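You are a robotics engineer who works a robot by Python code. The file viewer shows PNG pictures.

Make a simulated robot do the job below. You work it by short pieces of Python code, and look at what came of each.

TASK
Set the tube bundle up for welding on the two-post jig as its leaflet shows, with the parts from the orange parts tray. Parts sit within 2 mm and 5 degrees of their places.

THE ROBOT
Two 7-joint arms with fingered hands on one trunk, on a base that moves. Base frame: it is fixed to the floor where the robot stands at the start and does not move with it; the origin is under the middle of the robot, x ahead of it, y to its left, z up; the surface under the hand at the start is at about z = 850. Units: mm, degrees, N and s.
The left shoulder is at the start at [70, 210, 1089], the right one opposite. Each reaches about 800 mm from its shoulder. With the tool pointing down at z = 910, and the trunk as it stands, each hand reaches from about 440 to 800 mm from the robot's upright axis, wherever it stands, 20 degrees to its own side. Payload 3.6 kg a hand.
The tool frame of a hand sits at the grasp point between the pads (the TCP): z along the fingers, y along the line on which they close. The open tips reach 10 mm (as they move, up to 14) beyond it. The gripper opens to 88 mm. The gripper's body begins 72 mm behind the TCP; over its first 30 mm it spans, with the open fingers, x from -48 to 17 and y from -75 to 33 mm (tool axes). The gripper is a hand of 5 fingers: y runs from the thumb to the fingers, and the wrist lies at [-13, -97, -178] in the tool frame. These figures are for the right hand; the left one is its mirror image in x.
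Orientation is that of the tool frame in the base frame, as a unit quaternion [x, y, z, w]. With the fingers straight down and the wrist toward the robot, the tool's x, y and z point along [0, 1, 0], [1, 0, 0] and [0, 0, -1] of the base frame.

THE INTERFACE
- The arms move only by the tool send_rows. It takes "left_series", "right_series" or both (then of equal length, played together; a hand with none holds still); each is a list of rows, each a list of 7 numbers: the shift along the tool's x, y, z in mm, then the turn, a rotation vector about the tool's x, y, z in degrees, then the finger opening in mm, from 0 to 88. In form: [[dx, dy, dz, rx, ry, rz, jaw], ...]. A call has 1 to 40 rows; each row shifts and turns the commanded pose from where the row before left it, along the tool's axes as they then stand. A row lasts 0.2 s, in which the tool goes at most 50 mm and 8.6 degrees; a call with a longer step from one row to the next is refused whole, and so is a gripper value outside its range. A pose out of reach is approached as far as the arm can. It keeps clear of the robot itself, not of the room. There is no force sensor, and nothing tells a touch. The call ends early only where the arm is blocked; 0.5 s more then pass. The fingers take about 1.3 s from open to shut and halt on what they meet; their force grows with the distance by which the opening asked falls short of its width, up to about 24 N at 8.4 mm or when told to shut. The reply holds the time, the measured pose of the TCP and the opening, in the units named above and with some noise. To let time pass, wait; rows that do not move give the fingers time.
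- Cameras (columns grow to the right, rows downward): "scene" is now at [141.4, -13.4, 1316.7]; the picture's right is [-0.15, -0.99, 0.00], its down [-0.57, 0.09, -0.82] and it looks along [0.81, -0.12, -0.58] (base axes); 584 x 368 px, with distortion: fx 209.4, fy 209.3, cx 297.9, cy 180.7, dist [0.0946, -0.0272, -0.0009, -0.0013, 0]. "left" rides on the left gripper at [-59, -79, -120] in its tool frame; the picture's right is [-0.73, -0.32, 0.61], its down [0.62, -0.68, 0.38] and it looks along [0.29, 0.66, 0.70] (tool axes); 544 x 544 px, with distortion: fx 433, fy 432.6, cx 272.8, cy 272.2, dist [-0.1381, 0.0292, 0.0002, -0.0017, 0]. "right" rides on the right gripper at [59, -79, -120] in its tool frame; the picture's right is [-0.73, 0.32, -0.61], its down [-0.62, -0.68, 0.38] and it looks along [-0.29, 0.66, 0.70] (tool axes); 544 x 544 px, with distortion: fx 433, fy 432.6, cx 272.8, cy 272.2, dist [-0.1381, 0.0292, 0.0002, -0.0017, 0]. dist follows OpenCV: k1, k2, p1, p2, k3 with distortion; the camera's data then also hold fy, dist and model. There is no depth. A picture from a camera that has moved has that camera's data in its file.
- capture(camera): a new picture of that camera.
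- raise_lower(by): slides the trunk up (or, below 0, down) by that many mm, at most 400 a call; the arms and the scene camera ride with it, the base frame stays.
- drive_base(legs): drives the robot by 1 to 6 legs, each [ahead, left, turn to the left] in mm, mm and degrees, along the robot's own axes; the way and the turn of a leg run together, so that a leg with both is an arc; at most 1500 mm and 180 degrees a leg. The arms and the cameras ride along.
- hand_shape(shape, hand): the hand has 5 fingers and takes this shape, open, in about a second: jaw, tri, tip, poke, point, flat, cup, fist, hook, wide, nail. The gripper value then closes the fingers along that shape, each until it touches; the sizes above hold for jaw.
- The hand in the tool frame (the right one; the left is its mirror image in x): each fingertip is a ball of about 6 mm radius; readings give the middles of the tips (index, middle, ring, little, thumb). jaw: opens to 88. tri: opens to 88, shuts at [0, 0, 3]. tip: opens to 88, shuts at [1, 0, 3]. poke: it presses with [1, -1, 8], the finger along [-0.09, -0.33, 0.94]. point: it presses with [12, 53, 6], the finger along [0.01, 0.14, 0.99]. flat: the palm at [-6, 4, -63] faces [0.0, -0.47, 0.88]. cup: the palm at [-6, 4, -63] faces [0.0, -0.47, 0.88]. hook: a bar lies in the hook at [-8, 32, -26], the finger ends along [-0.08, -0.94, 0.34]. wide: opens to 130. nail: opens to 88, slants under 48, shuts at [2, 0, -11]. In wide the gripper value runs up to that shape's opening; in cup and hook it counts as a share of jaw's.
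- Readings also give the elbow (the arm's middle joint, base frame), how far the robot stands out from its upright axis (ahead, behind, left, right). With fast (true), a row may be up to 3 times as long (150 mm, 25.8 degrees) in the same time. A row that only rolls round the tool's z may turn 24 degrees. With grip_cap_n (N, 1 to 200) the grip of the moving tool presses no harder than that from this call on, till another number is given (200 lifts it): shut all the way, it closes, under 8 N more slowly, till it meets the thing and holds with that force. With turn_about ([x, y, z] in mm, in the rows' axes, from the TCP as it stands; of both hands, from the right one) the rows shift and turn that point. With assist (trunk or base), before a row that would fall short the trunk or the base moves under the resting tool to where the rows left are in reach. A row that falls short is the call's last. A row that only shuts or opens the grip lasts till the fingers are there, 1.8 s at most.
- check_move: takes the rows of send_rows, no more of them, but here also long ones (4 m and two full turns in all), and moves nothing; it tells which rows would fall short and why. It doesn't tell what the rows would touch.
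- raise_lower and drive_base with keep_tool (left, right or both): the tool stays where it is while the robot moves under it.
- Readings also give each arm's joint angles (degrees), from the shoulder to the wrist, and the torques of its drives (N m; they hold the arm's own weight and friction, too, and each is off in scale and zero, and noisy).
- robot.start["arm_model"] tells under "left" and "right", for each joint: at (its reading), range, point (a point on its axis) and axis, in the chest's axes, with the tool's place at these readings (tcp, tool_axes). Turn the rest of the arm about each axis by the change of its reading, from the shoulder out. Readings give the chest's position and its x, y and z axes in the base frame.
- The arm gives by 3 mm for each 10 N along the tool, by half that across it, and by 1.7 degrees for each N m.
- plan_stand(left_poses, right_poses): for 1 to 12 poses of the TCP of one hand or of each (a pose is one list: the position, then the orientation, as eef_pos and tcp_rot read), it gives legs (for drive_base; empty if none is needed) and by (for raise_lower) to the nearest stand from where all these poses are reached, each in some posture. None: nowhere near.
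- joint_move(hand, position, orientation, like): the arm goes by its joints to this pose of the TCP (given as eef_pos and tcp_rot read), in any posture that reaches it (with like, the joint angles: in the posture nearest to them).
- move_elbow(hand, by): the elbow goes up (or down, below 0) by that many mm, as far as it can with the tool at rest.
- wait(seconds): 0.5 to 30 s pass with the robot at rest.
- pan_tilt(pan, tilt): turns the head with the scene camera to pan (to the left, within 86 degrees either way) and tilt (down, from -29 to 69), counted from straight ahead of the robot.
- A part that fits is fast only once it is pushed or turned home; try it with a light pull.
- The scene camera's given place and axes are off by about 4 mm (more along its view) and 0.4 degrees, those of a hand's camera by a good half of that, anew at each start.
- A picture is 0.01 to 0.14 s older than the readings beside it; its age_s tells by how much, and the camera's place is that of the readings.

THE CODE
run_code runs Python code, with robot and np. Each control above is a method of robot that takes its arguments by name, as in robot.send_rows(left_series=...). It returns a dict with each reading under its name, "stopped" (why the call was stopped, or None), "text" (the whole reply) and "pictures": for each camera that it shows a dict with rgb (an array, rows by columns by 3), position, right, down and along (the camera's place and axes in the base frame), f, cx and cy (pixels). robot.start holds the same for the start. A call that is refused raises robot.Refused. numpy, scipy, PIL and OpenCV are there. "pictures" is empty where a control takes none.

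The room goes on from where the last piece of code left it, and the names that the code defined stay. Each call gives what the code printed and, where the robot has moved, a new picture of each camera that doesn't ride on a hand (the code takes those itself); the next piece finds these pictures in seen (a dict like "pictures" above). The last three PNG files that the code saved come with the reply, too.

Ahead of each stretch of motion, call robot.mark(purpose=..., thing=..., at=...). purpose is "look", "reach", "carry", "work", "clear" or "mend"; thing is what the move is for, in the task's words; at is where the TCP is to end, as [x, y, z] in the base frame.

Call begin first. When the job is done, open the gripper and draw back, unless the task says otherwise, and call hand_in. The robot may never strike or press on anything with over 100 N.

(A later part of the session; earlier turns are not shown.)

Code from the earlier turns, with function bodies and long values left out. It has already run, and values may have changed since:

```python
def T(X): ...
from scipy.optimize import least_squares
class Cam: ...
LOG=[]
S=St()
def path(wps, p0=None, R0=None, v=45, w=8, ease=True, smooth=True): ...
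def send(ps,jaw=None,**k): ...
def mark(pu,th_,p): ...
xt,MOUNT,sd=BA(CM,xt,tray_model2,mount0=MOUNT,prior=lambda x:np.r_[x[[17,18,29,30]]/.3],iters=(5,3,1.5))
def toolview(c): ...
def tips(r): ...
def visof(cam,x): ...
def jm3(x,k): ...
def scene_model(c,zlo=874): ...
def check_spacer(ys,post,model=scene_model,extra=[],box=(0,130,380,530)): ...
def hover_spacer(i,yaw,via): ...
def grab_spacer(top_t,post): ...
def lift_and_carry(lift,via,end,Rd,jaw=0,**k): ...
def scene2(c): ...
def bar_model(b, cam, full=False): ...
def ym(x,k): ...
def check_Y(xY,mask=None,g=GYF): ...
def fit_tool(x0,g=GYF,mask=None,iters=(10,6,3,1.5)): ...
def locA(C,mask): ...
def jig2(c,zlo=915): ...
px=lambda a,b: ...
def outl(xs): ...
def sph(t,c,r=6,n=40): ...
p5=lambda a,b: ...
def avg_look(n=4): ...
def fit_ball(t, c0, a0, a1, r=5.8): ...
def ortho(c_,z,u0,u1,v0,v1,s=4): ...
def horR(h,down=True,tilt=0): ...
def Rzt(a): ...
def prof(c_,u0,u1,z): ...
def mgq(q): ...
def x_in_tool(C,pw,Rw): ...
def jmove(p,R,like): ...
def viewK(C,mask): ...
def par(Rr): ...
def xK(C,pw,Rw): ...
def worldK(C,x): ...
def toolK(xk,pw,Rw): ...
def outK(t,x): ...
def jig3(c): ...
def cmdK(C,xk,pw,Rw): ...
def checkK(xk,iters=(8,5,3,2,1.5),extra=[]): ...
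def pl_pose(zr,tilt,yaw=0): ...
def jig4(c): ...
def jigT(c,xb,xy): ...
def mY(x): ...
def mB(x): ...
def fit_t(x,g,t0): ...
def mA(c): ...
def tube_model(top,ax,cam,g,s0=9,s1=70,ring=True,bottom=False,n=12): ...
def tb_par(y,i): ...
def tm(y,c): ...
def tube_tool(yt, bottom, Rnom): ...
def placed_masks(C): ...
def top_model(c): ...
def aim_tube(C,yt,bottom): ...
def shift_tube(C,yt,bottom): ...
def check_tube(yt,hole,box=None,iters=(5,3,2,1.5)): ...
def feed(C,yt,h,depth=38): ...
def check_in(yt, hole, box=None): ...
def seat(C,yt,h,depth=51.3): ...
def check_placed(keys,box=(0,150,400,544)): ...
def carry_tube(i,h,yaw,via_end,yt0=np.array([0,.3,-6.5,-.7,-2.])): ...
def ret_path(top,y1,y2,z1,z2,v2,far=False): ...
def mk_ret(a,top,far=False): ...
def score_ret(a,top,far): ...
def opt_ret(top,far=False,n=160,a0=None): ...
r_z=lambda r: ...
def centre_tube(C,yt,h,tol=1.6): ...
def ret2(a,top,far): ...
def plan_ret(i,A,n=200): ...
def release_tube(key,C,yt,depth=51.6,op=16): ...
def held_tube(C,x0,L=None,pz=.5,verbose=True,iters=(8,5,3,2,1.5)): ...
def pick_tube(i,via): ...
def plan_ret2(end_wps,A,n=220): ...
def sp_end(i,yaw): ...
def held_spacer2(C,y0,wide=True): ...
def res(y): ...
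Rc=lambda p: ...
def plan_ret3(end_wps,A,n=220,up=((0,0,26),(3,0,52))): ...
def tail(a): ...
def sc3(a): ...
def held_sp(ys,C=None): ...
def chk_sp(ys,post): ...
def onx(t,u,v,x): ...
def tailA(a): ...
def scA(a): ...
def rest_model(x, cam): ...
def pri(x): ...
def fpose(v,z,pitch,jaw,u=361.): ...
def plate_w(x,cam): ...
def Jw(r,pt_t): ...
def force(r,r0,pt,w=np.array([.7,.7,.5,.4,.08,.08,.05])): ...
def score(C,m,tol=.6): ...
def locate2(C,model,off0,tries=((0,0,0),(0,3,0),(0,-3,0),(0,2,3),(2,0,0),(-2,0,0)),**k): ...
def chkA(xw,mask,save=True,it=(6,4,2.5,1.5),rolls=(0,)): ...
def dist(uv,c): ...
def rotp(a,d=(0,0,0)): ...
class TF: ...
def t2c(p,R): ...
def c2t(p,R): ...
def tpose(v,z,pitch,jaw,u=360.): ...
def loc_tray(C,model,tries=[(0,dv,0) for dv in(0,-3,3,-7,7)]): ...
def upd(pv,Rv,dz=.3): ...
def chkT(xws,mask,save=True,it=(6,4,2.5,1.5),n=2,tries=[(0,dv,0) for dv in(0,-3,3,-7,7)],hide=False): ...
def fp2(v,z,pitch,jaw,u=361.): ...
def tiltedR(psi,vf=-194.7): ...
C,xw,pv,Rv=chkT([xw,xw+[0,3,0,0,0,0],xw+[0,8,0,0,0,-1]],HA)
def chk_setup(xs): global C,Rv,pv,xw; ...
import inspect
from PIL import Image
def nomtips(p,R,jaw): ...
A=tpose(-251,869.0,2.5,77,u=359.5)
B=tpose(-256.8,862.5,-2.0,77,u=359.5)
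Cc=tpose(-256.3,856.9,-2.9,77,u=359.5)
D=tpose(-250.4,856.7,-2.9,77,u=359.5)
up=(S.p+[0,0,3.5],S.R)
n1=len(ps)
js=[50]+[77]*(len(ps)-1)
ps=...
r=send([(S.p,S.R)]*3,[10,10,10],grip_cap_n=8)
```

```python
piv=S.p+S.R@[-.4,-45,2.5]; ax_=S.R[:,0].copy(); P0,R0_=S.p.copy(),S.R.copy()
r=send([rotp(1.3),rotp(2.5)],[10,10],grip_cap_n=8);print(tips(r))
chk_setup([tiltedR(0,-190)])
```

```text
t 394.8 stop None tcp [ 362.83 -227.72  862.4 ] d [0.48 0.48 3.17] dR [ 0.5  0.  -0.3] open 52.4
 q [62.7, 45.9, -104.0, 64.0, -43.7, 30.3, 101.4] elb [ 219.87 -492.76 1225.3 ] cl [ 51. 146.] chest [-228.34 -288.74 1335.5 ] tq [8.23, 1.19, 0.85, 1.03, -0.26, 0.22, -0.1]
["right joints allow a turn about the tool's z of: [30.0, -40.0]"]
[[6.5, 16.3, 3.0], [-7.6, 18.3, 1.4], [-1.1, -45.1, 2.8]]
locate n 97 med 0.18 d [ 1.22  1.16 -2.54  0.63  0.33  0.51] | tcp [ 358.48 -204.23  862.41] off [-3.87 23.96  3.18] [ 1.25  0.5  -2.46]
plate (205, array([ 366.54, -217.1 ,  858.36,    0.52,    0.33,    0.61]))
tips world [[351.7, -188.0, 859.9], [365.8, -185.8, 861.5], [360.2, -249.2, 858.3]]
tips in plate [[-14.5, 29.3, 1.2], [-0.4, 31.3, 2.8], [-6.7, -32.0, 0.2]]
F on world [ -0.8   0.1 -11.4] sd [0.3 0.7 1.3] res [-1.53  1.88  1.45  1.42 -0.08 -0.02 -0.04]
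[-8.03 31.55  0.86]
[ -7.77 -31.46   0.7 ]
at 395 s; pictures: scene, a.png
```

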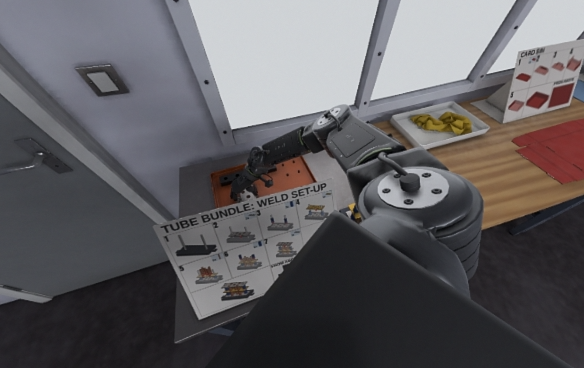

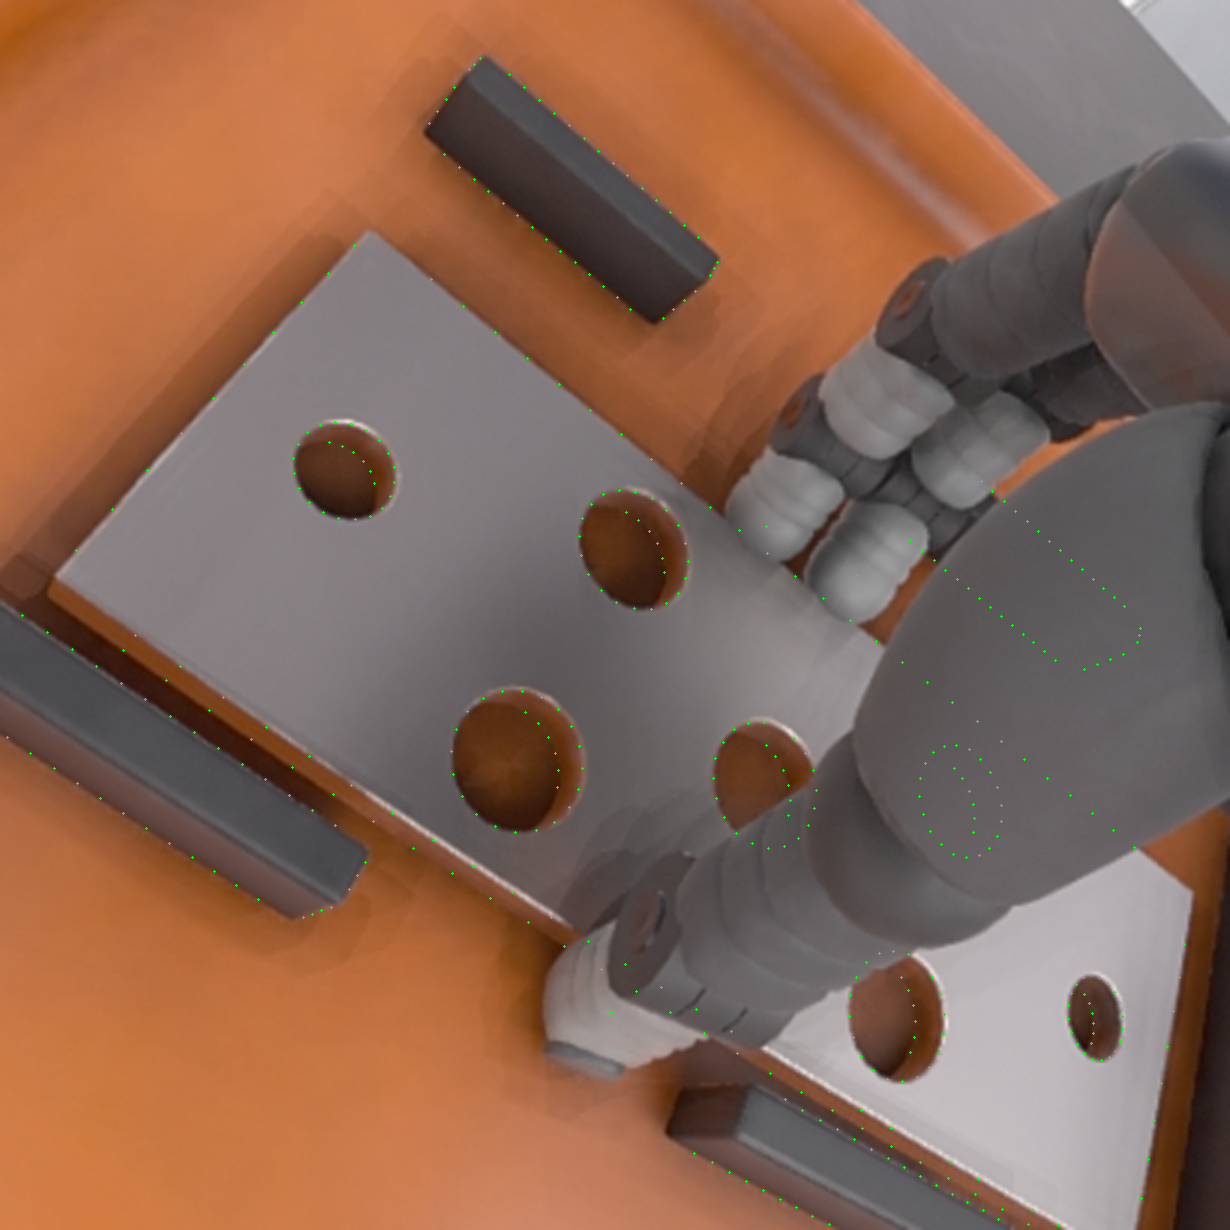

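```python
r=send([(S.p,S.R)]*2,[10,10],grip_cap_n=18);print(tips(r))
chk_setup([tiltedR(0,-190)])
```

```text
t 395.5 stop None tcp [ 362.88 -227.5   862.4 ] d [0.54 0.7  3.17] dR [ 0.4  0.1 -0.3] open 51.0
 q [62.9, 45.9, -104.2, 64.0, -43.9, 30.3, 101.6] elb [ 219.44 -490.95 1222.7 ] cl [ 52. 147.] chest [-228.43 -288.53 1335.5 ] tq [8.82, 1.24, 0.73, 0.86, -0.24, 0.21, -0.05]
["right joints allow a turn about the tool's z of: [30.0, -40.0]"]
[[6.5, 16.3, 3.0], [-6.9, 16.8, 1.8], [-0.3, -42.5, 2.9]]
locate n 96 med 0.17 d [ 1.23  0.93 -2.46  0.6   0.35  0.45] | tcp [ 358.47 -204.06  862.48] off [-3.87 24.14  3.25] [ 1.09  0.41 -2.45]
plate (203, array([ 366.5 , -216.63,  858.51,    0.51,    0.28,    0.35]))
tips world [[351.7, -187.8, 860.0], [365.1, -187.1, 861.1], [359.4, -246.5, 858.5]]
tips in plate [[-14.6, 28.9, 1.1], [-1.2, 29.5, 2.3], [-7.3, -29.8, 0.2]]
F on world [ -0.8  -0.2 -10.5] sd [0.3 0.7 1.3] res [-1.29  1.75  1.15  1.27 -0.08 -0.04  0.01]
[-8.13 31.21  0.74]
[ -7.58 -31.8    0.75]
at 396 s; pictures: scene, a.png
```

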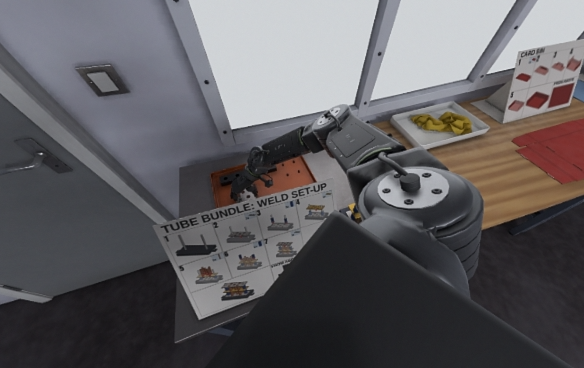

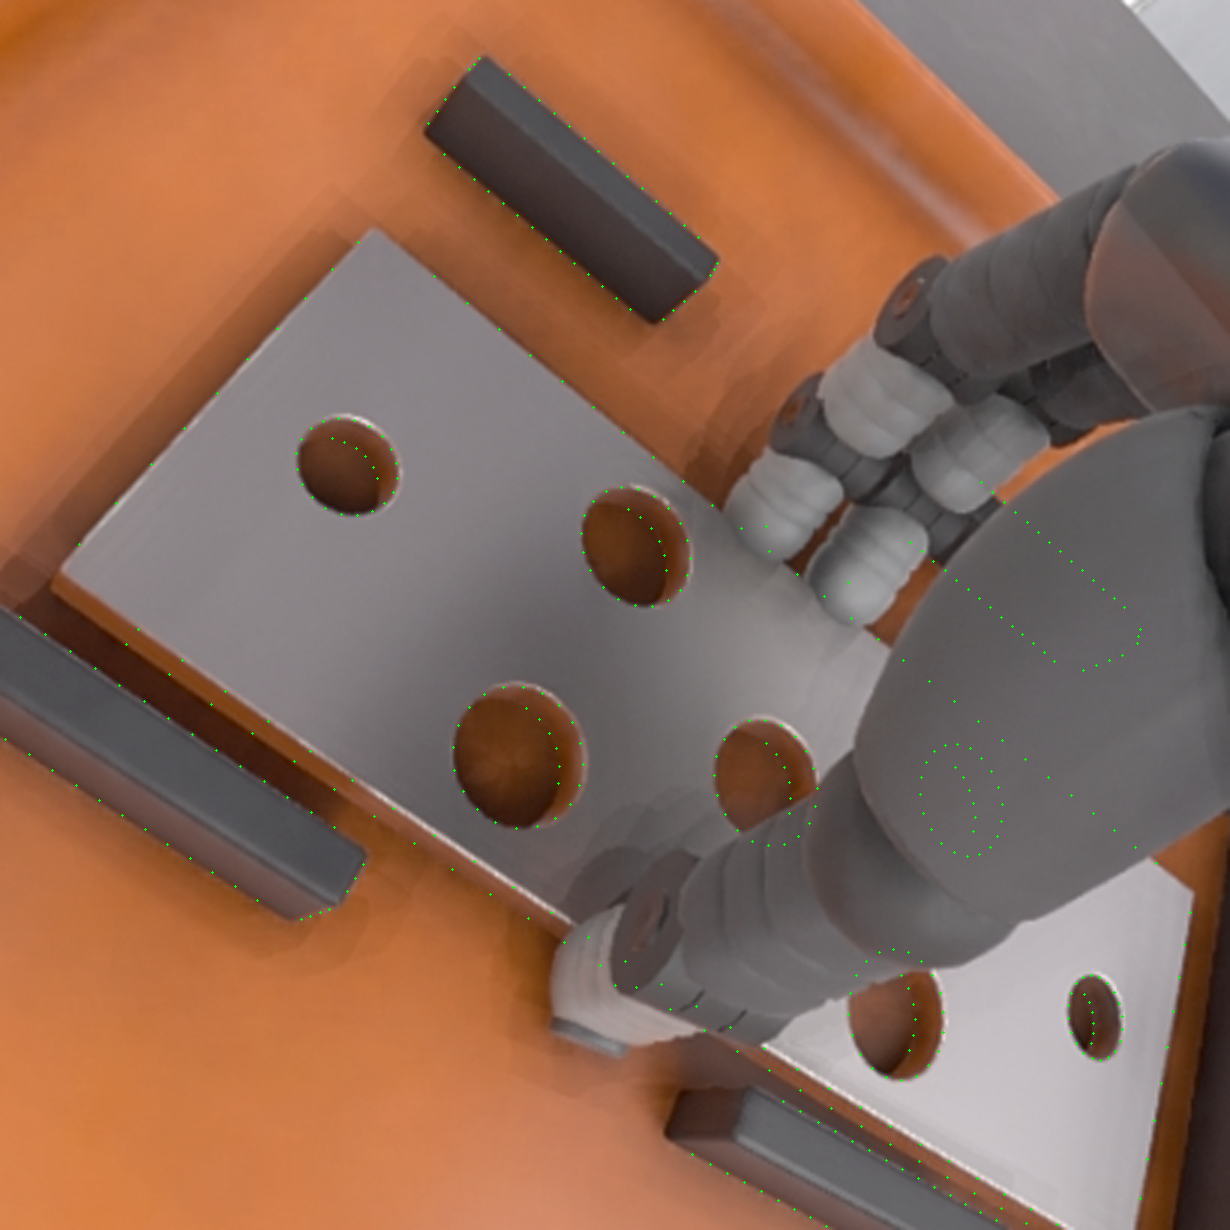

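```python
offN=pv-S.p; piv=np.array([360,-189.6,853.3])-offN; ax_=S.R[:,0].copy(); P0,R0_=S.p.copy(),S.R.copy()
aa=[1,2.3,3.6,4.9,6]
r=send([rotp(a,np.array([0,0,.06*a])) for a in aa],[10]*len(aa),grip_cap_n=18)
print(tips(r))
chk_setup([tiltedR(0,-189.6),tiltedR(3,-189.6),tiltedR(5.5,-189.6)])
```

```text
t 397.0 stop None tcp [ 361.56 -226.12  864.3 ] d [-0.72  1.04  3.26] dR [ 0.4 -0.1 -0. ] open 48.5
 q [68.8, 43.4, -112.6, 64.9, -49.5, 29.6, 111.6] elb [ 229.64 -477.84 1240.8 ] cl [ 65. 141.] chest [-228.7  -288.69 1335.2 ] tq [11.08, 1.02, 0.93, -0.4, -0.33, -0.02, -0.12]
["right joints allow a turn about the tool's z of: [20.0, -40.0]"]
[[7.2, 14.7, 2.1], [-8.3, 14.5, 1.7], [-0.3, -37.0, 4.4]]
locate n 90 med 0.22 d [ 3.51 -1.12 -3.24 -0.04 -0.24 -0.19] | tcp [ 358.67 -202.8   865.84] off [-3.61 24.36  4.8 ] [ 0.1   0.   -1.77]
plate (204, array([ 366.95, -217.96,  860.6 ,   -0.55,   -0.02,    1.47]))
tips world [[351.1, -188.6, 862.3], [366.6, -188.3, 862.8], [360.0, -240.0, 865.0]]
tips in plate [[-15.1, 29.8, 2.0], [0.4, 29.6, 2.4], [-7.5, -21.9, 4.2]]
F on world [ 1.3 -0.9 -8.9] sd [0.3 0.6 1.4] res [-0.4   0.47  0.66  0.61 -0.1  -0.02  0.04]
[-7.91 33.45  0.4 ]
[ -7.84 -29.22   6.94]
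at 397 s; pictures: scene, a.png
```

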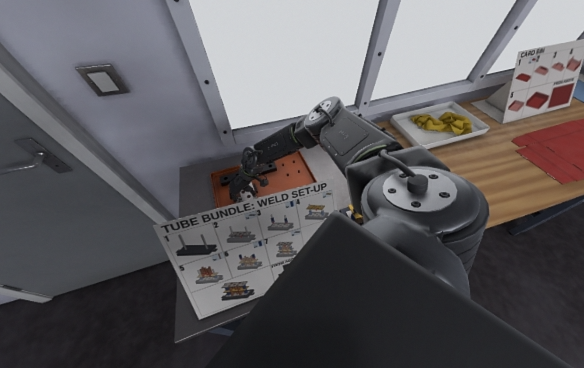

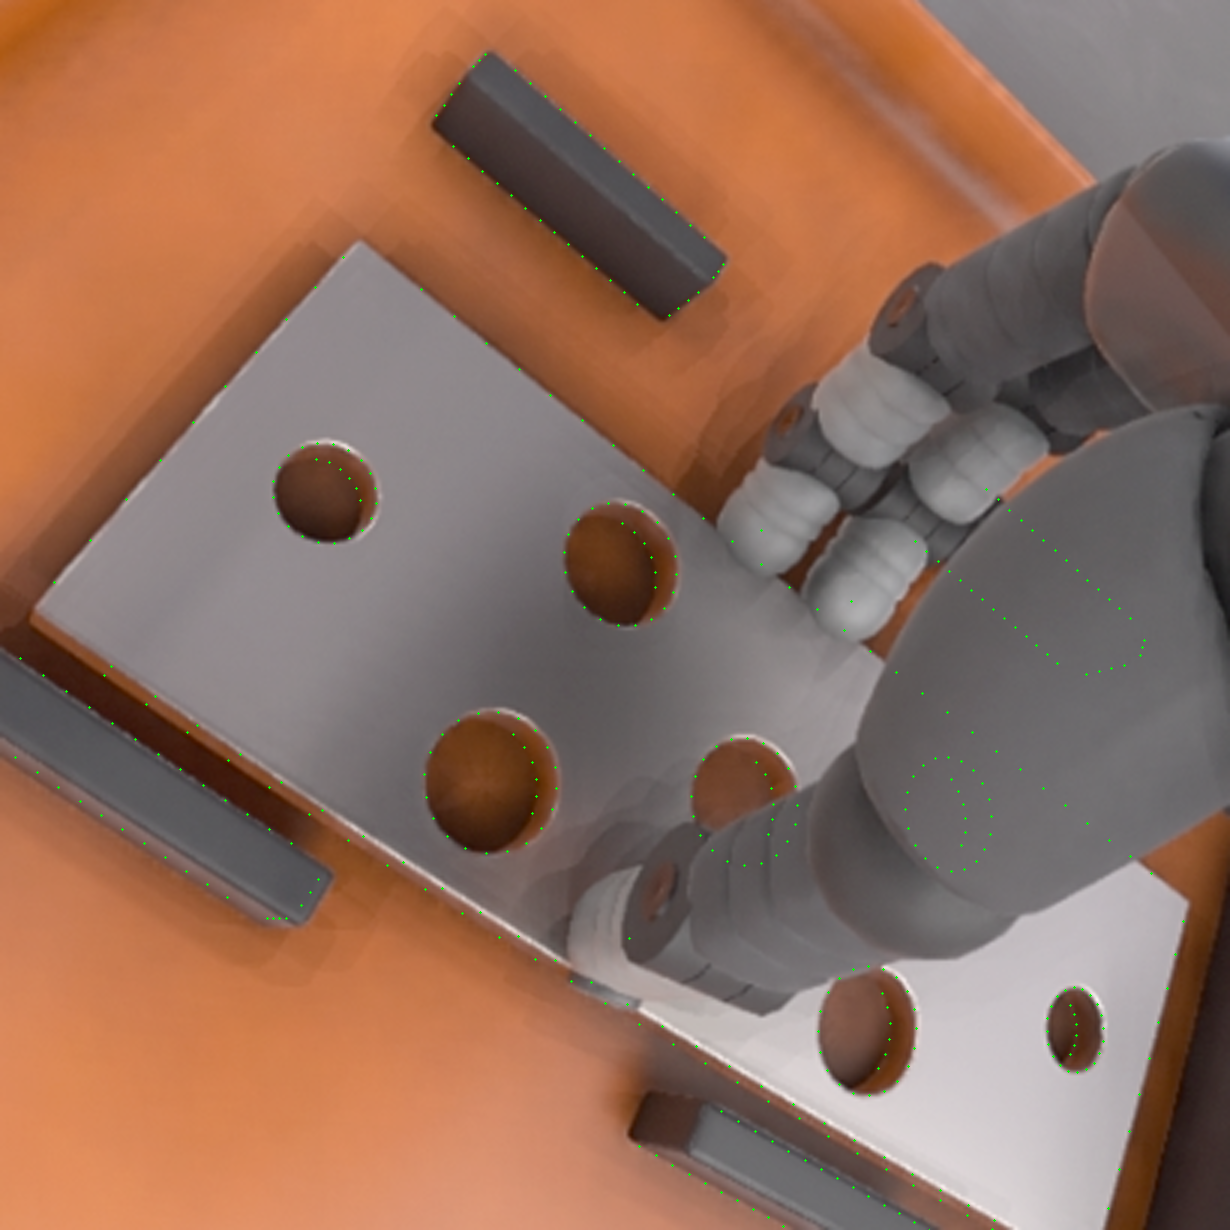

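```python
t=toolview(C)
print([a for a in dir(t) if not a.startswith('_')])
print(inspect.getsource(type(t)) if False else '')
def bp(px,py,xc):
    f=lambda q:t.proj(np.array([[xc,q[0],q[1]]]))[0]-[px,py]
    return least_squares(f,[-40,-10]).x
cr=lambda x,y:((x+.5)/3-.5,(y+.5)/3-.5+134)
for nm,capc,tip in [('P1 8N',(645,937),(-45,1.9)),('P3 drag',(635,968),(-49.2,1.1)),('P4 press',(645,912),(-45.1,2.8)),('18N',(650,917),(-42.5,2.9)),('top',(667,885),(-33.5,2.9)),('now',(660,893),(-37,4.4))]:
    for xc in (6,8,10):
        q=bp(*cr(*capc),xc);print(nm,xc,q.round(1),'alpha',np.degrees(np.arctan2(tip[0]-q[0],tip[1]-q[1])).round(1),'len',np.hypot(*(q-tip)).round(1),end=' | ')
    print()
import json,glob
fs=sorted(glob.glob('pics/*_right.json'));print(len(fs),fs[-3:]);print(open(fs[-1]).read()[:600])
```

```text
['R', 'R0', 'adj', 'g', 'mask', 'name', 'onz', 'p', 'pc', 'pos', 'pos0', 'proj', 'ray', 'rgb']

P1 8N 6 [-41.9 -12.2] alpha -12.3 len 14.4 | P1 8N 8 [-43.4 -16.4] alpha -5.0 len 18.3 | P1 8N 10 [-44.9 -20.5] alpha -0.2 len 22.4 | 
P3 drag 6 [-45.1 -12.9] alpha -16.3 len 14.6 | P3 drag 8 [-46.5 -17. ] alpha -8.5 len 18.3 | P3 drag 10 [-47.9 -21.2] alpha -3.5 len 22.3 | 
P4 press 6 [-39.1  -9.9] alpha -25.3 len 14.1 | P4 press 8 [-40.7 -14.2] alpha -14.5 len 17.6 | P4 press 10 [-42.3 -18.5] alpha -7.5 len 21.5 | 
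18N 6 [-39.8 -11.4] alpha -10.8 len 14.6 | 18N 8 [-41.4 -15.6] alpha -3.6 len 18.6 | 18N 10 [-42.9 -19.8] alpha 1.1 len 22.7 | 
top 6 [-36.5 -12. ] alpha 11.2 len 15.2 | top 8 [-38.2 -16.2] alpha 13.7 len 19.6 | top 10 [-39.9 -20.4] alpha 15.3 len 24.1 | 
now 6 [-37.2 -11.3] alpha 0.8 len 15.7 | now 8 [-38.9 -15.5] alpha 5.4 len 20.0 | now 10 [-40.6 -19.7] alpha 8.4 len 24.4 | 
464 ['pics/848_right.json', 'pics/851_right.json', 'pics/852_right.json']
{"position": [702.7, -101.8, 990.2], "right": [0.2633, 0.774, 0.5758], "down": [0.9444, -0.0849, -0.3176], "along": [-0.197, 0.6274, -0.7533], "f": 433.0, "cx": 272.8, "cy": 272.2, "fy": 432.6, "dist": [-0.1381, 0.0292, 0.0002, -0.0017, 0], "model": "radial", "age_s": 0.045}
at 397 s; pictures: none, as the robot has not moved
```

```python
rows=[]
for f in fs[:140]:
    j=json.load(open(f));rows.append((f[5:8],np.round(T(j['position'])).tolist()))
last=None
for n,p in rows:
    if last is None or np.linalg.norm(np.array(p)-last)>1.5: print(n,p,end='; ')
    last=np.array(p)
print()
for i in range(26,38):p,R,r=LOG[i];print(i,r['t'],p.round(1),r['right_opening'],r['right_fingertips'][0],r['right_fingertips'][1],r['right_fingertips'][4])
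```

```text
000 [65.0, -68.0, 1196.0]; 008 [65.0, -70.0, 1447.0]; 019 [-25.0, -137.0, 1447.0]; 025 [133.0, -160.0, 1447.0]; 039 [300.0, -308.0, 1240.0]; 043 [303.0, -298.0, 1013.0]; 046 [304.0, -297.0, 983.0]; 050 [304.0, -295.0, 983.0]; 052 [307.0, -301.0, 1024.0]; 055 [307.0, -300.0, 999.0]; 058 [306.0, -302.0, 983.0]; 064 [305.0, -303.0, 986.0]; 067 [307.0, -299.0, 990.0]; 070 [306.0, -299.0, 985.0]; 077 [306.0, -302.0, 983.0]; 079 [306.0, -300.0, 992.0]; 084 [307.0, -298.0, 1017.0]; 089 [311.0, -304.0, 974.0]; 093 [312.0, -304.0, 971.0]; 096 [311.0, -303.0, 982.0]; 100 [384.0, -432.0, 1035.0]; 103 [381.0, -438.0, 1008.0]; 105 [382.0, -437.0, 993.0]; 109 [383.0, -435.0, 990.0]; 111 [388.0, -436.0, 1015.0]; 116 [175.0, -671.0, 1146.0]; 119 [111.0, -579.0, 1139.0]; 122 [79.0, -576.0, 1107.0]; 125 [77.0, -575.0, 1090.0]; 128 [77.0, -575.0, 993.0]; 133 [85.0, -592.0, 1123.0]; 136 [323.0, -466.0, 1038.0]; 141 [319.0, -476.0, 1059.0]; 144 [69.0, -722.0, 1147.0]; 147 [71.0, -727.0, 1119.0]; 150 [72.0, -728.0, 1050.0]; 153 [71.0, -727.0, 1126.0]; 156 [326.0, -433.0, 1036.0]; 161 [76.0, -621.0, 1149.0]; 164 [72.0, -625.0, 1118.0]; 169 [73.0, -625.0, 1124.0]; 173 [311.0, -215.0, 1024.0]; 176 [316.0, -221.0, 1000.0]; 179 [302.0, -238.0, 990.0]; 182 [298.0, -247.0, 992.0]; 186 [304.0, -250.0, 1018.0]; 189 [304.0, -251.0, 991.0]; 199 [304.0, -250.0, 1014.0]; 202 [130.0, -591.0, 1147.0]; 218 [241.0, -603.0, 1034.0]; 225 [232.0, -599.0, 1013.0]; 231 [229.0, -600.0, 1005.0]; 237 [219.0, -676.0, 1003.0]; 243 [196.0, -775.0, 1004.0]; 249 [197.0, -777.0, 1000.0]; 255 [-8.0, -776.0, 1003.0]; 261 [-45.0, -777.0, 1048.0]; 271 [-253.0, -899.0, 942.0]; 278 [-153.0, -896.0, 933.0]; 284 [-130.0, -897.0, 930.0]; 295 [-108.0, -885.0, 981.0]; 301 [27.0, -731.0, 1068.0]; 308 [46.0, -751.0, 1052.0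]; 314 [40.0, -747.0, 1050.0]; 320 [35.0, -737.0, 1044.0]; 
26 56.7 [ 301.1 -379.4  869.8] 58.9 [7.7, 35.1, 4.3] [-7.6, 33.0, 2.8] [-0.2, -35.6, 3.0]
27 57.7 [ 304.6 -379.   869.8] 61.2 [7.9, 36.5, 3.5] [-6.6, 37.5, 3.2] [-0.2, -35.6, 3.0]
28 59.4 [ 304.6 -379.   869.8] 49.5 [7.1, 33.0, 4.1] [-7.2, 33.4, 2.7] [1.8, -28.0, 3.2]
29 60.8 [ 307.6 -379.   894.8] 49.5 [7.1, 33.0, 4.1] [-7.2, 33.4, 2.7] [1.8, -28.0, 3.2]
30 66.2 [ 270. -630. 1025.] 49.5 [7.1, 33.0, 4.1] [-7.2, 33.4, 2.7] [1.8, -28.0, 3.2]
31 68.8 [ 194. -636. 1018.] 49.5 [7.1, 33.0, 4.1] [-7.2, 33.4, 2.7] [1.8, -28.0, 3.2]
32 70.1 [ 161.9 -638.   989.3] 49.5 [7.1, 33.0, 4.1] [-7.2, 33.4, 2.7] [1.8, -28.0, 3.2]
33 71.7 [ 161.3 -637.5  972.3] 49.5 [6.9, 33.8, 3.8] [-7.2, 33.4, 2.7] [1.8, -28.0, 3.2]
34 73.8 [ 161.3 -637.5  875.6] 49.4 [6.9, 33.8, 3.8] [-7.2, 33.4, 2.7] [1.8, -28.0, 3.2]
35 74.2 [ 161.3 -637.5  873.6] 49.3 [6.9, 33.8, 3.8] [-7.2, 33.4, 2.7] [1.8, -28.0, 3.2]
36 75.9 [ 161.3 -637.5  873.6] 72.2 [7.3, 41.8, 5.6] [-7.0, 38.9, 3.0] [0.1, -39.7, 2.7]
37 78.2 [ 175. -637. 1003.] 41.2 [7.6, 26.9, 4.6] [-7.0, 27.1, 3.2] [0.1, -27.4, 1.7]
at 397 s; pictures: none, as the robot has not moved
```

```python
def oldcam(n):
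    j=json.load(open('pics/%s_right.json'%n));j['rgb']=np.array(Image.open('pics/%s_right.png'%n).convert('RGB'))
    cm=Cam(j,'right');cm.adj(MOUNT[6:]);return cm
ims=[]
for n in ['109','111','116','119','122','125']:
    c=oldcam(n);ims.append(c.rgb[120:544,0:424])
Image.fromarray(np.vstack([np.hstack(ims[:3]),np.hstack(ims[3:])])).save('b.png')
```

```text
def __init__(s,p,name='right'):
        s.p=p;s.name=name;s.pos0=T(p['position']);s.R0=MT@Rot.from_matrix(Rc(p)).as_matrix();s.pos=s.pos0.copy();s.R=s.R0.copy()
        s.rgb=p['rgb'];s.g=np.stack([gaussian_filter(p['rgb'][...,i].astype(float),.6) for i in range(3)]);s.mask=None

at 397 s; pictures: b.png
```

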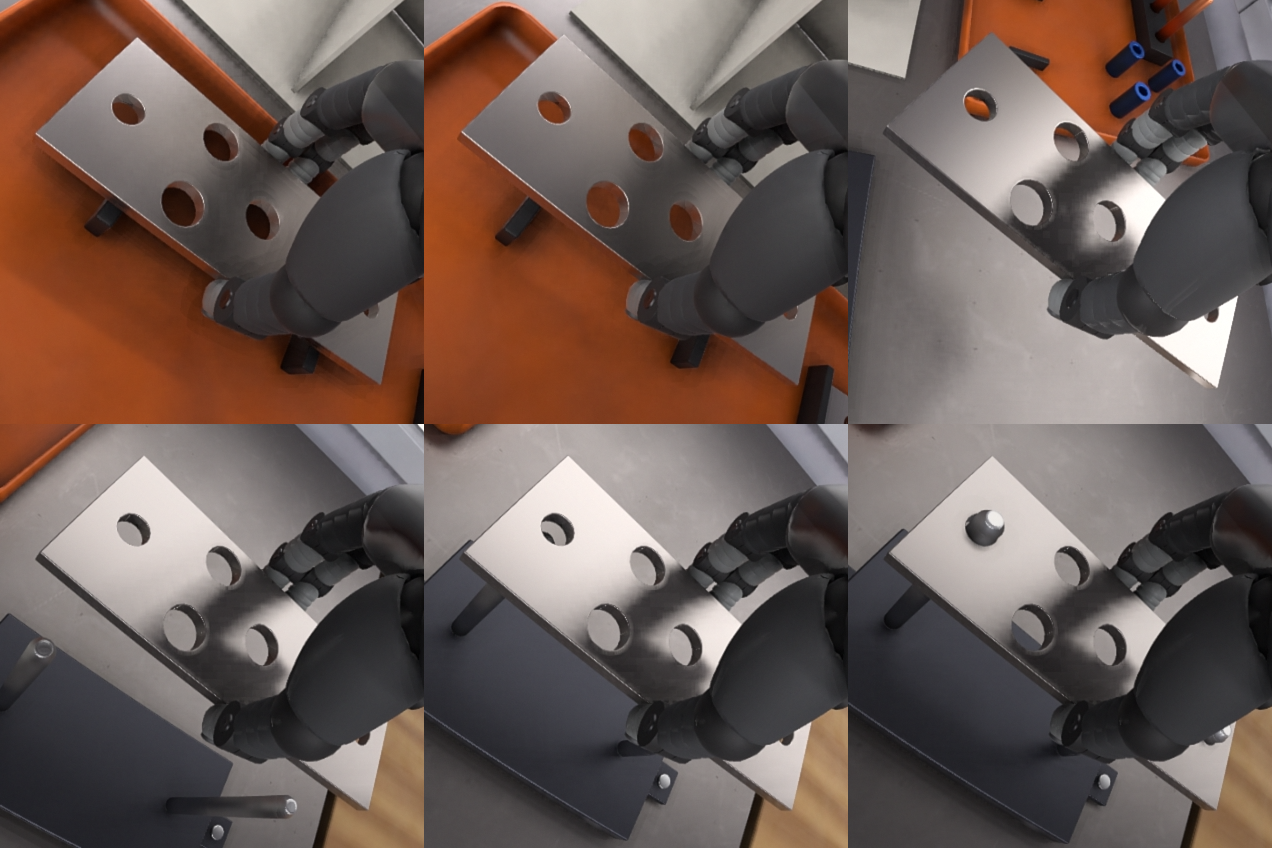

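```python
TF.pc=S.p.copy();TF.pt=TF.pc+[-3.7,23.6,.3];TF.phi=2.25
A=tpose(-251,869.0,2.5,77,u=359.5);B=tpose(-254.3,862.5,-2.0,77,u=359.5);Cc=tpose(-254.0,859.5,-2.9,77,u=359.5);D=tpose(-253.0,856.7,-2.9,77,u=359.5)
up=(S.p+[0,0,5.5],S.R)
for x in (up,A,B,Cc,D):print([a.round(1) for a in nomtips(*x,77)])
mark('mend','second steel plate',D[0])
ps=[up]+path([A],*up,v=3,w=1.1,ease=False)
ps+=path([B,Cc],*A,v=3,w=1.5,ease=False)+[D]
js=[50]+[77]*(len(ps)-1)
r=send(ps,js,grip_cap_n=8);print(tips(r))
chk_setup([tiltedR(0,-191)])
```

```text
[array([ 359.8, -248.9,  868.8]), array([ 357.8, -159.9,  859.1]), array([ 358.3, -187. ,  861.8])]
[array([ 359.5, -251. ,  869. ]), array([ 357.2, -161.7,  864.2]), array([ 357.7, -188.8,  865.4])]
[array([ 359.5, -254.3,  862.5]), array([ 357.1, -164.9,  864.7]), array([ 357.7, -192. ,  863.8])]
[array([ 359.5, -254. ,  859.5]), array([ 357.1, -164.6,  863.1]), array([ 357.7, -191.8,  861.8])]
[array([ 359.5, -253. ,  856.7]), array([ 357.1, -163.6,  860.3]), array([ 357.7, -190.8,  859. ])]
t 399.3 stop None tcp [ 361.19 -233.67  863.8 ] d [-0.8  -2.15  2.61] dR [-0.4 -0.   0. ] open 76.0
 q [60.8, 47.1, -101.4, 64.0, -41.9, 31.2, 97.5] elb [ 217.18 -502.27 1216.2 ] cl [ 47. 148.] chest [-228.13 -289.57 1335.8 ] tq [12.45, 1.54, 2.04, 1.26, 0.13, -0.06, 0.02]
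["right joints allow a turn about the tool's z of: [190.0, -40.0]"]
[[7.8, 44.1, 2.1], [-6.9, 43.9, 2.1], [-0.6, -48.9, 2.0]]
locate n 106 med 0.06 d [ 0.35  0.44 -1.7   0.23  0.01  0.17] | tcp [ 357.76 -208.78  862.81] off [-4.22 22.73  1.62] [-0.1   0.16 -2.23]
plate (201, array([ 366.33, -218.77,  859.12,   -0.03,    0.05,    1.4 ]))
tips world [[349.0, -164.8, 862.9], [363.7, -164.7, 862.8], [359.4, -257.5, 858.4]]
tips in plate [[-16.0, 54.4, 3.8], [-1.3, 54.1, 3.7], [-7.8, -38.6, -0.7]]
F on world [-0.2  1.  -4.3] sd [0.3 0.7 1.3] res [-1.01  2.37  0.31  1.39 -0.02 -0.11  0.06]
[-8.28 28.83  1.2 ]
[ -8.43 -34.15  -0.82]
at 399 s; pictures: scene, a.png
```

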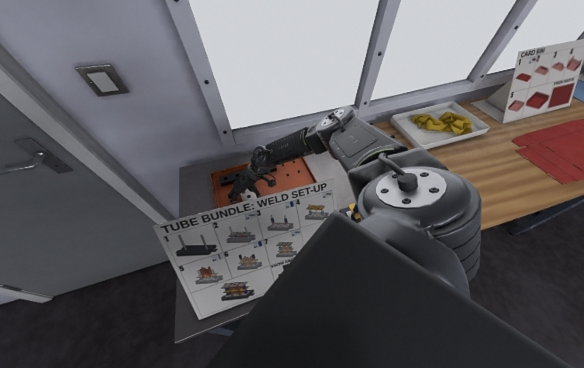

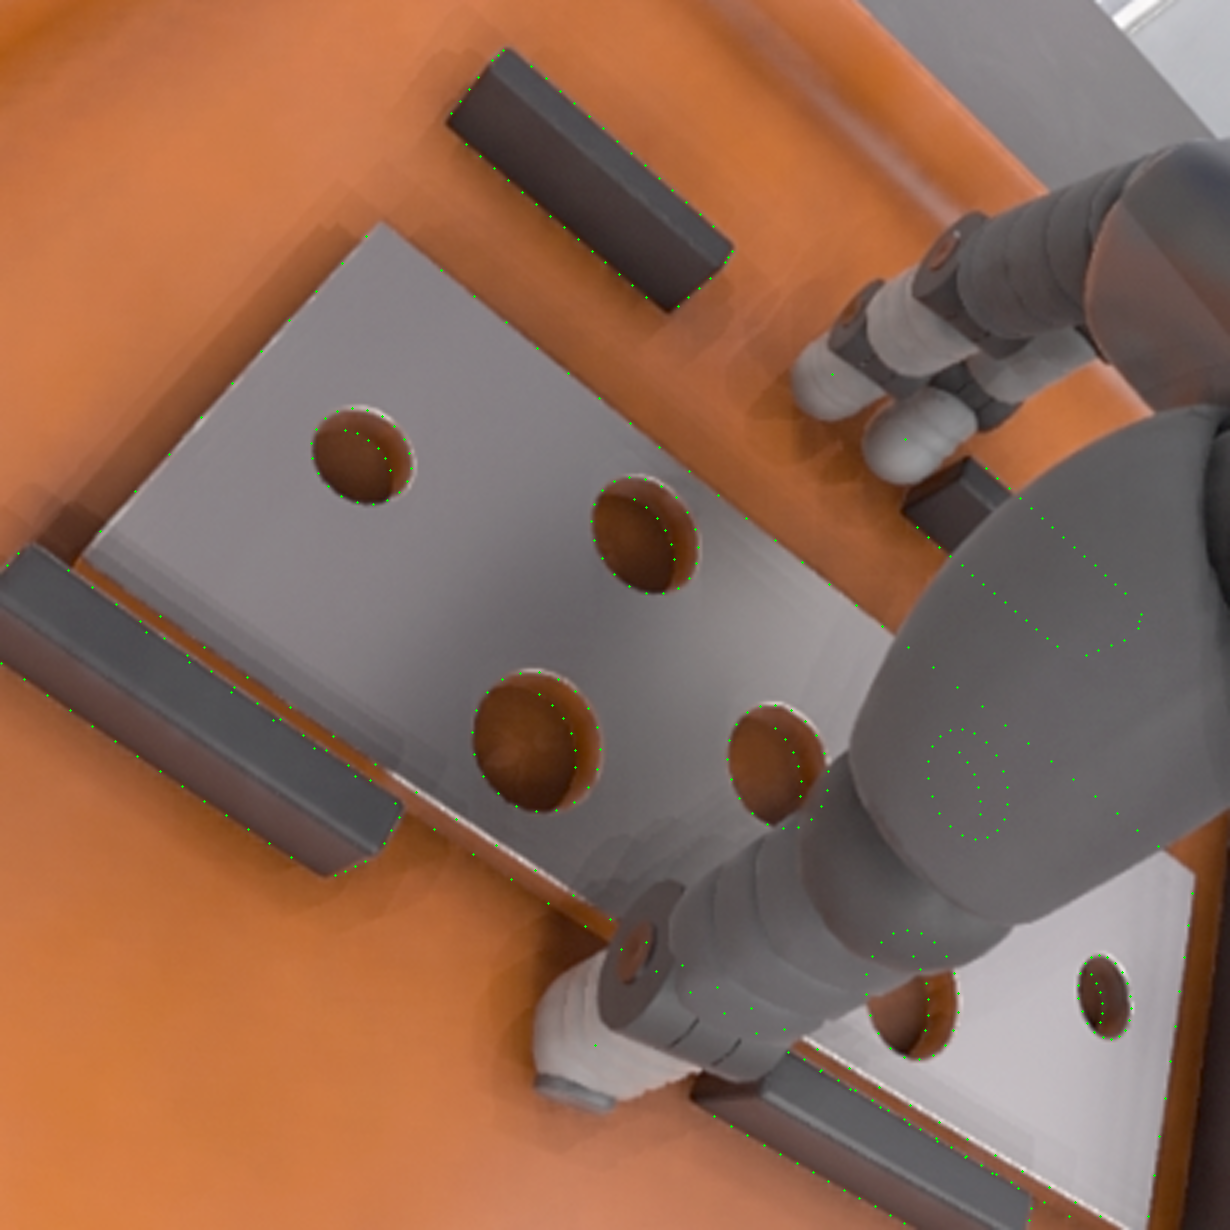

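```python
ps=[tpose(-253.5,860.3,-2.9,77,u=360),tpose(-253.3,860.5,-2.9,77,u=360),tpose(-253.2,860.3,-2.9,77,u=360),tpose(-253.0,856.6,-2.9,77,u=360),tpose(-252.3,856.2,-2.9,77,u=360)]
mark('mend','second steel plate',ps[-1][0])
r=send(ps,77,grip_cap_n=8);print(tips(r))
chk_setup([tiltedR(0,-191.7)])
```

```text
t 401.0 stop None tcp [ 362.98 -230.47  864.4 ] d [0.52 0.33 3.71] dR [-0.7 -0.2  0. ] open 75.3
 q [61.2, 46.7, -101.8, 63.7, -42.1, 31.2, 98.1] elb [ 217.14 -500.15 1220.  ] cl [ 48. 148.] chest [-228.84 -289.63 1335.8 ] tq [10.46, 1.81, 1.5, 0.16, -0.14, 0.0, -0.05]
["right joints allow a turn about the tool's z of: [190.0, -40.0]"]
[[7.8, 44.1, 2.1], [-6.9, 43.9, 2.1], [0.0, -44.7, 2.5]]
locate n 103 med 0.1 d [ 1.07 -0.14 -1.83  0.36  0.1   0.1 ] | tcp [ 358.37 -207.19  863.36] off [-4.09 23.61  2.67] [-0.34  0.14 -2.26]
plate (207, array([ 366.35, -218.53,  859.03,    0.04,    0.14,    1.33]))
tips world [[349.6, -163.2, 863.3], [364.3, -163.1, 863.2], [359.3, -251.7, 858.9]]
tips in plate [[-15.5, 55.7, 4.1], [-0.8, 55.5, 4.1], [-7.8, -33.0, -0.2]]
F on world [ 0.1 -0.4 -7. ] sd [0.3 0.7 1.3] res [-1.51  1.84  0.89  0.88 -0.01 -0.07  0.03]
[-7.7  30.16  1.71]
[ -7.8  -32.83   0.04]
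at 401 s; pictures: scene, a.png
```

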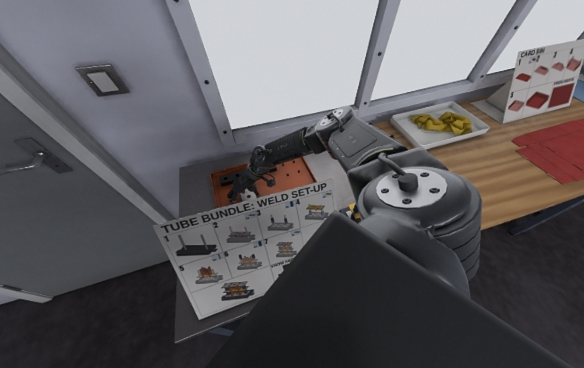

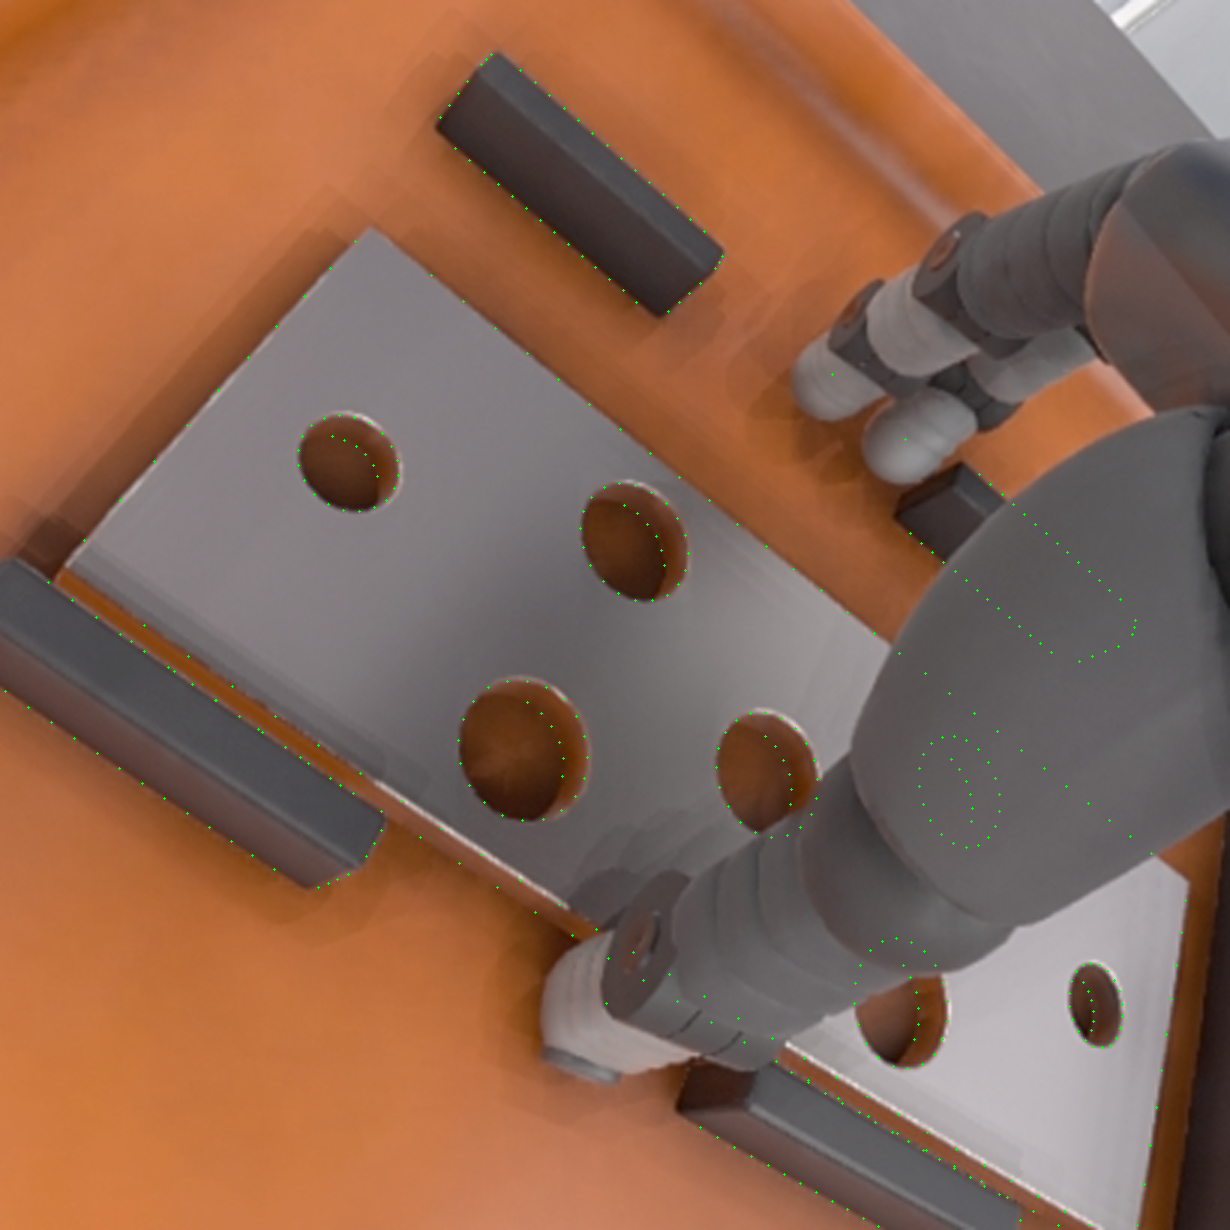

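```python
ps=[tpose(-249.3,856.0,-2.9,77,u=360)]
r=send(ps,77,grip_cap_n=8);print(tips(r))
chk_setup([tiltedR(0,-191.5)])
```

```text
t 401.7 stop None tcp [ 361.64 -228.03  862.7 ] d [-0.7  -0.22  2.21] dR [-0.7 -0.2 -0.1] open 75.6
 q [61.3, 46.4, -102.0, 63.5, -42.2, 31.1, 98.4] elb [ 219.77 -497.52 1221.4 ] cl [ 48. 148.] chest [-228.61 -289.82 1335.7 ] tq [10.98, 1.43, 2.48, 0.83, 0.09, -0.19, -0.16]
["right joints allow a turn about the tool's z of: [190.0, -40.0]"]
[[7.8, 44.1, 2.1], [-6.9, 43.9, 2.1], [0.1, -47.1, 2.9]]
locate n 100 med 0.17 d [ 0.4   0.82 -1.93  0.35  0.08  0.52] | tcp [ 358.29 -205.19  862.25] off [-4.05 22.61  1.77] [-0.14  0.29 -2.39]
plate (201, array([ 366.23, -218.52,  858.54,    0.35,    0.26,    1.22]))
tips world [[349.6, -161.2, 862.3], [364.3, -161.1, 862.2], [359.1, -252.1, 857.1]]
tips in plate [[-15.4, 57.7, 3.4], [-0.7, 57.5, 3.3], [-7.9, -33.4, -1.3]]
F on world [ 0.8  1.8 -6.8] sd [0.3 0.7 1.3] res [-1.91  2.52  1.04  1.17  0.04 -0.04 -0.05]
[-7.64 32.14  0.98]
[ -7.76 -30.85  -0.58]
at 402 s; pictures: scene, a.png
```

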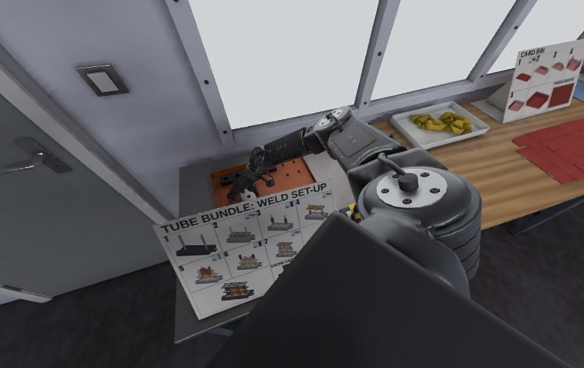

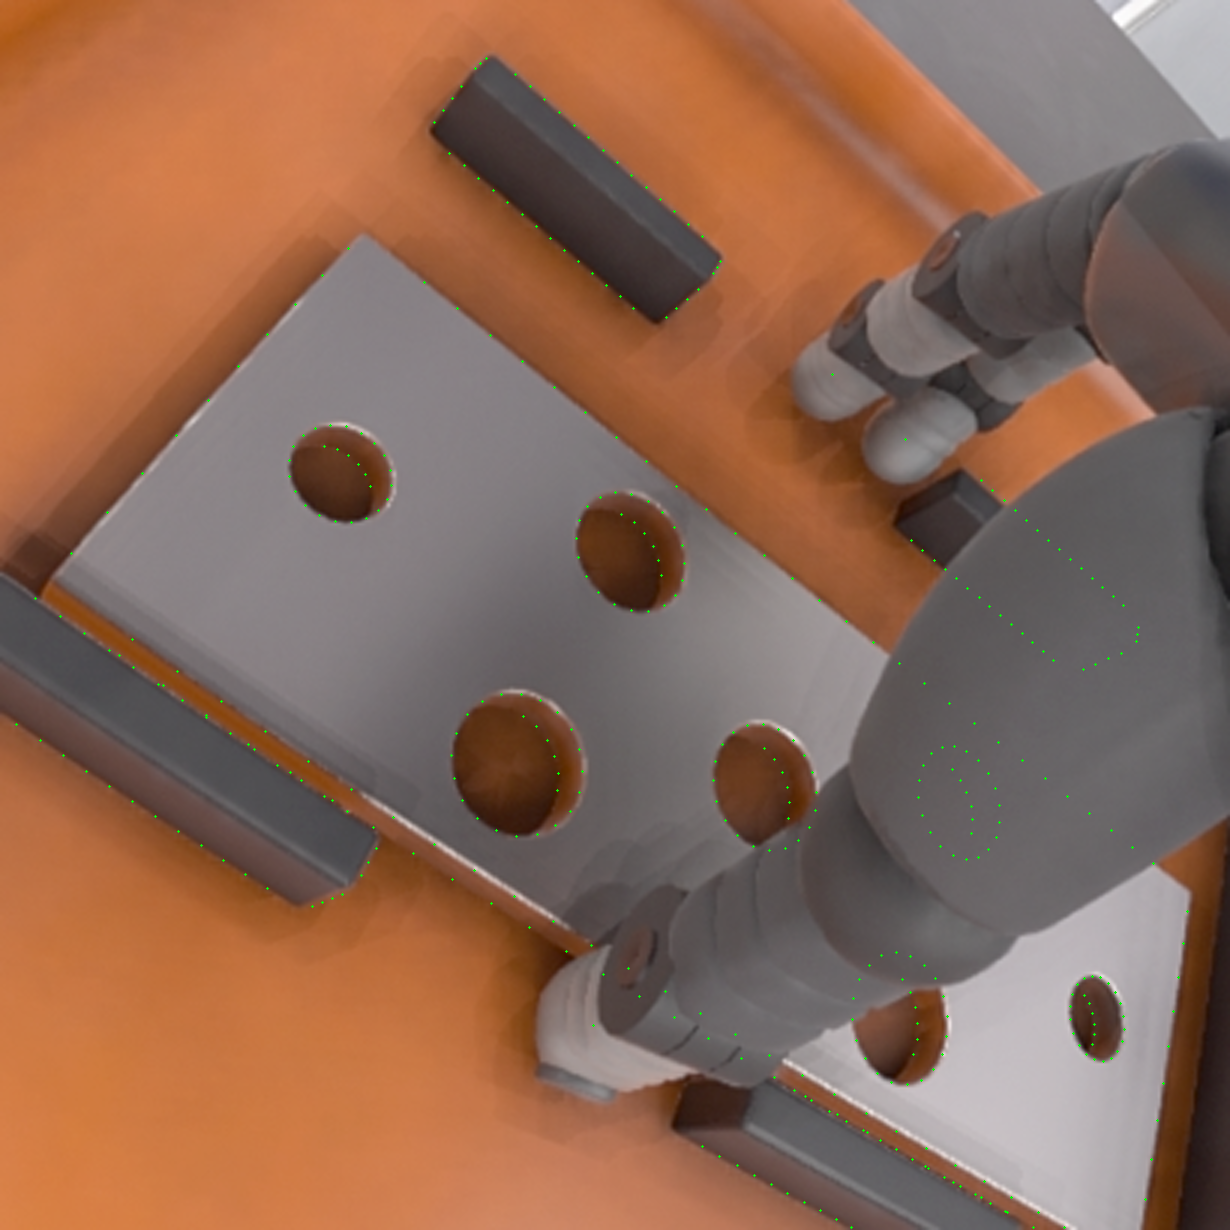

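```python
r=send([(S.p,S.R)]*2,[10,10],grip_cap_n=8)
print(tips(r))
chk_setup([tiltedR(0,-191.5)])
```

```text
t 403.4 stop None tcp [ 361.83 -228.58  863.1 ] d [-0.51 -0.78  2.61] dR [-0.7 -0.2 -0.1] open 52.0
 q [61.4, 46.3, -102.0, 63.4, -42.3, 31.2, 98.4] elb [ 219.77 -497.52 1221.4 ] cl [ 49. 149.] chest [-228.06 -290.41 1336.3 ] tq [10.96, 0.69, 1.54, 1.01, 0.03, -0.15, -0.07]
["right joints allow a turn about the tool's z of: [190.0, -40.0]"]
[[6.9, 17.7, 1.9], [-7.3, 18.5, 1.6], [-0.2, -45.3, 2.0]]
locate n 99 med 0.19 d [ 0.45  2.61 -2.44  0.84  0.15  0.5 ] | tcp [ 358.68 -205.6   862.41] off [-3.66 22.2   1.92] [ 0.2   0.38 -2.1 ]
plate (199, array([ 366.57, -218.11,  858.13,    0.71,    0.37,    1.39]))
tips world [[351.3, -188.0, 861.5], [365.5, -186.9, 861.8], [360.0, -250.7, 857.9]]
tips in plate [[-14.5, 30.5, 2.9], [-0.3, 31.3, 3.2], [-7.4, -32.4, 0.2]]
F on world [ 0.3  2.1 -8.3] sd [0.3 0.7 1.3] res [-1.13  2.11  0.53  1.18 -0.01 -0.08  0.02]
[-7.62 31.38  1.45]
[ -7.61 -31.61  -0.1 ]
at 403 s; pictures: scene, a.png
```

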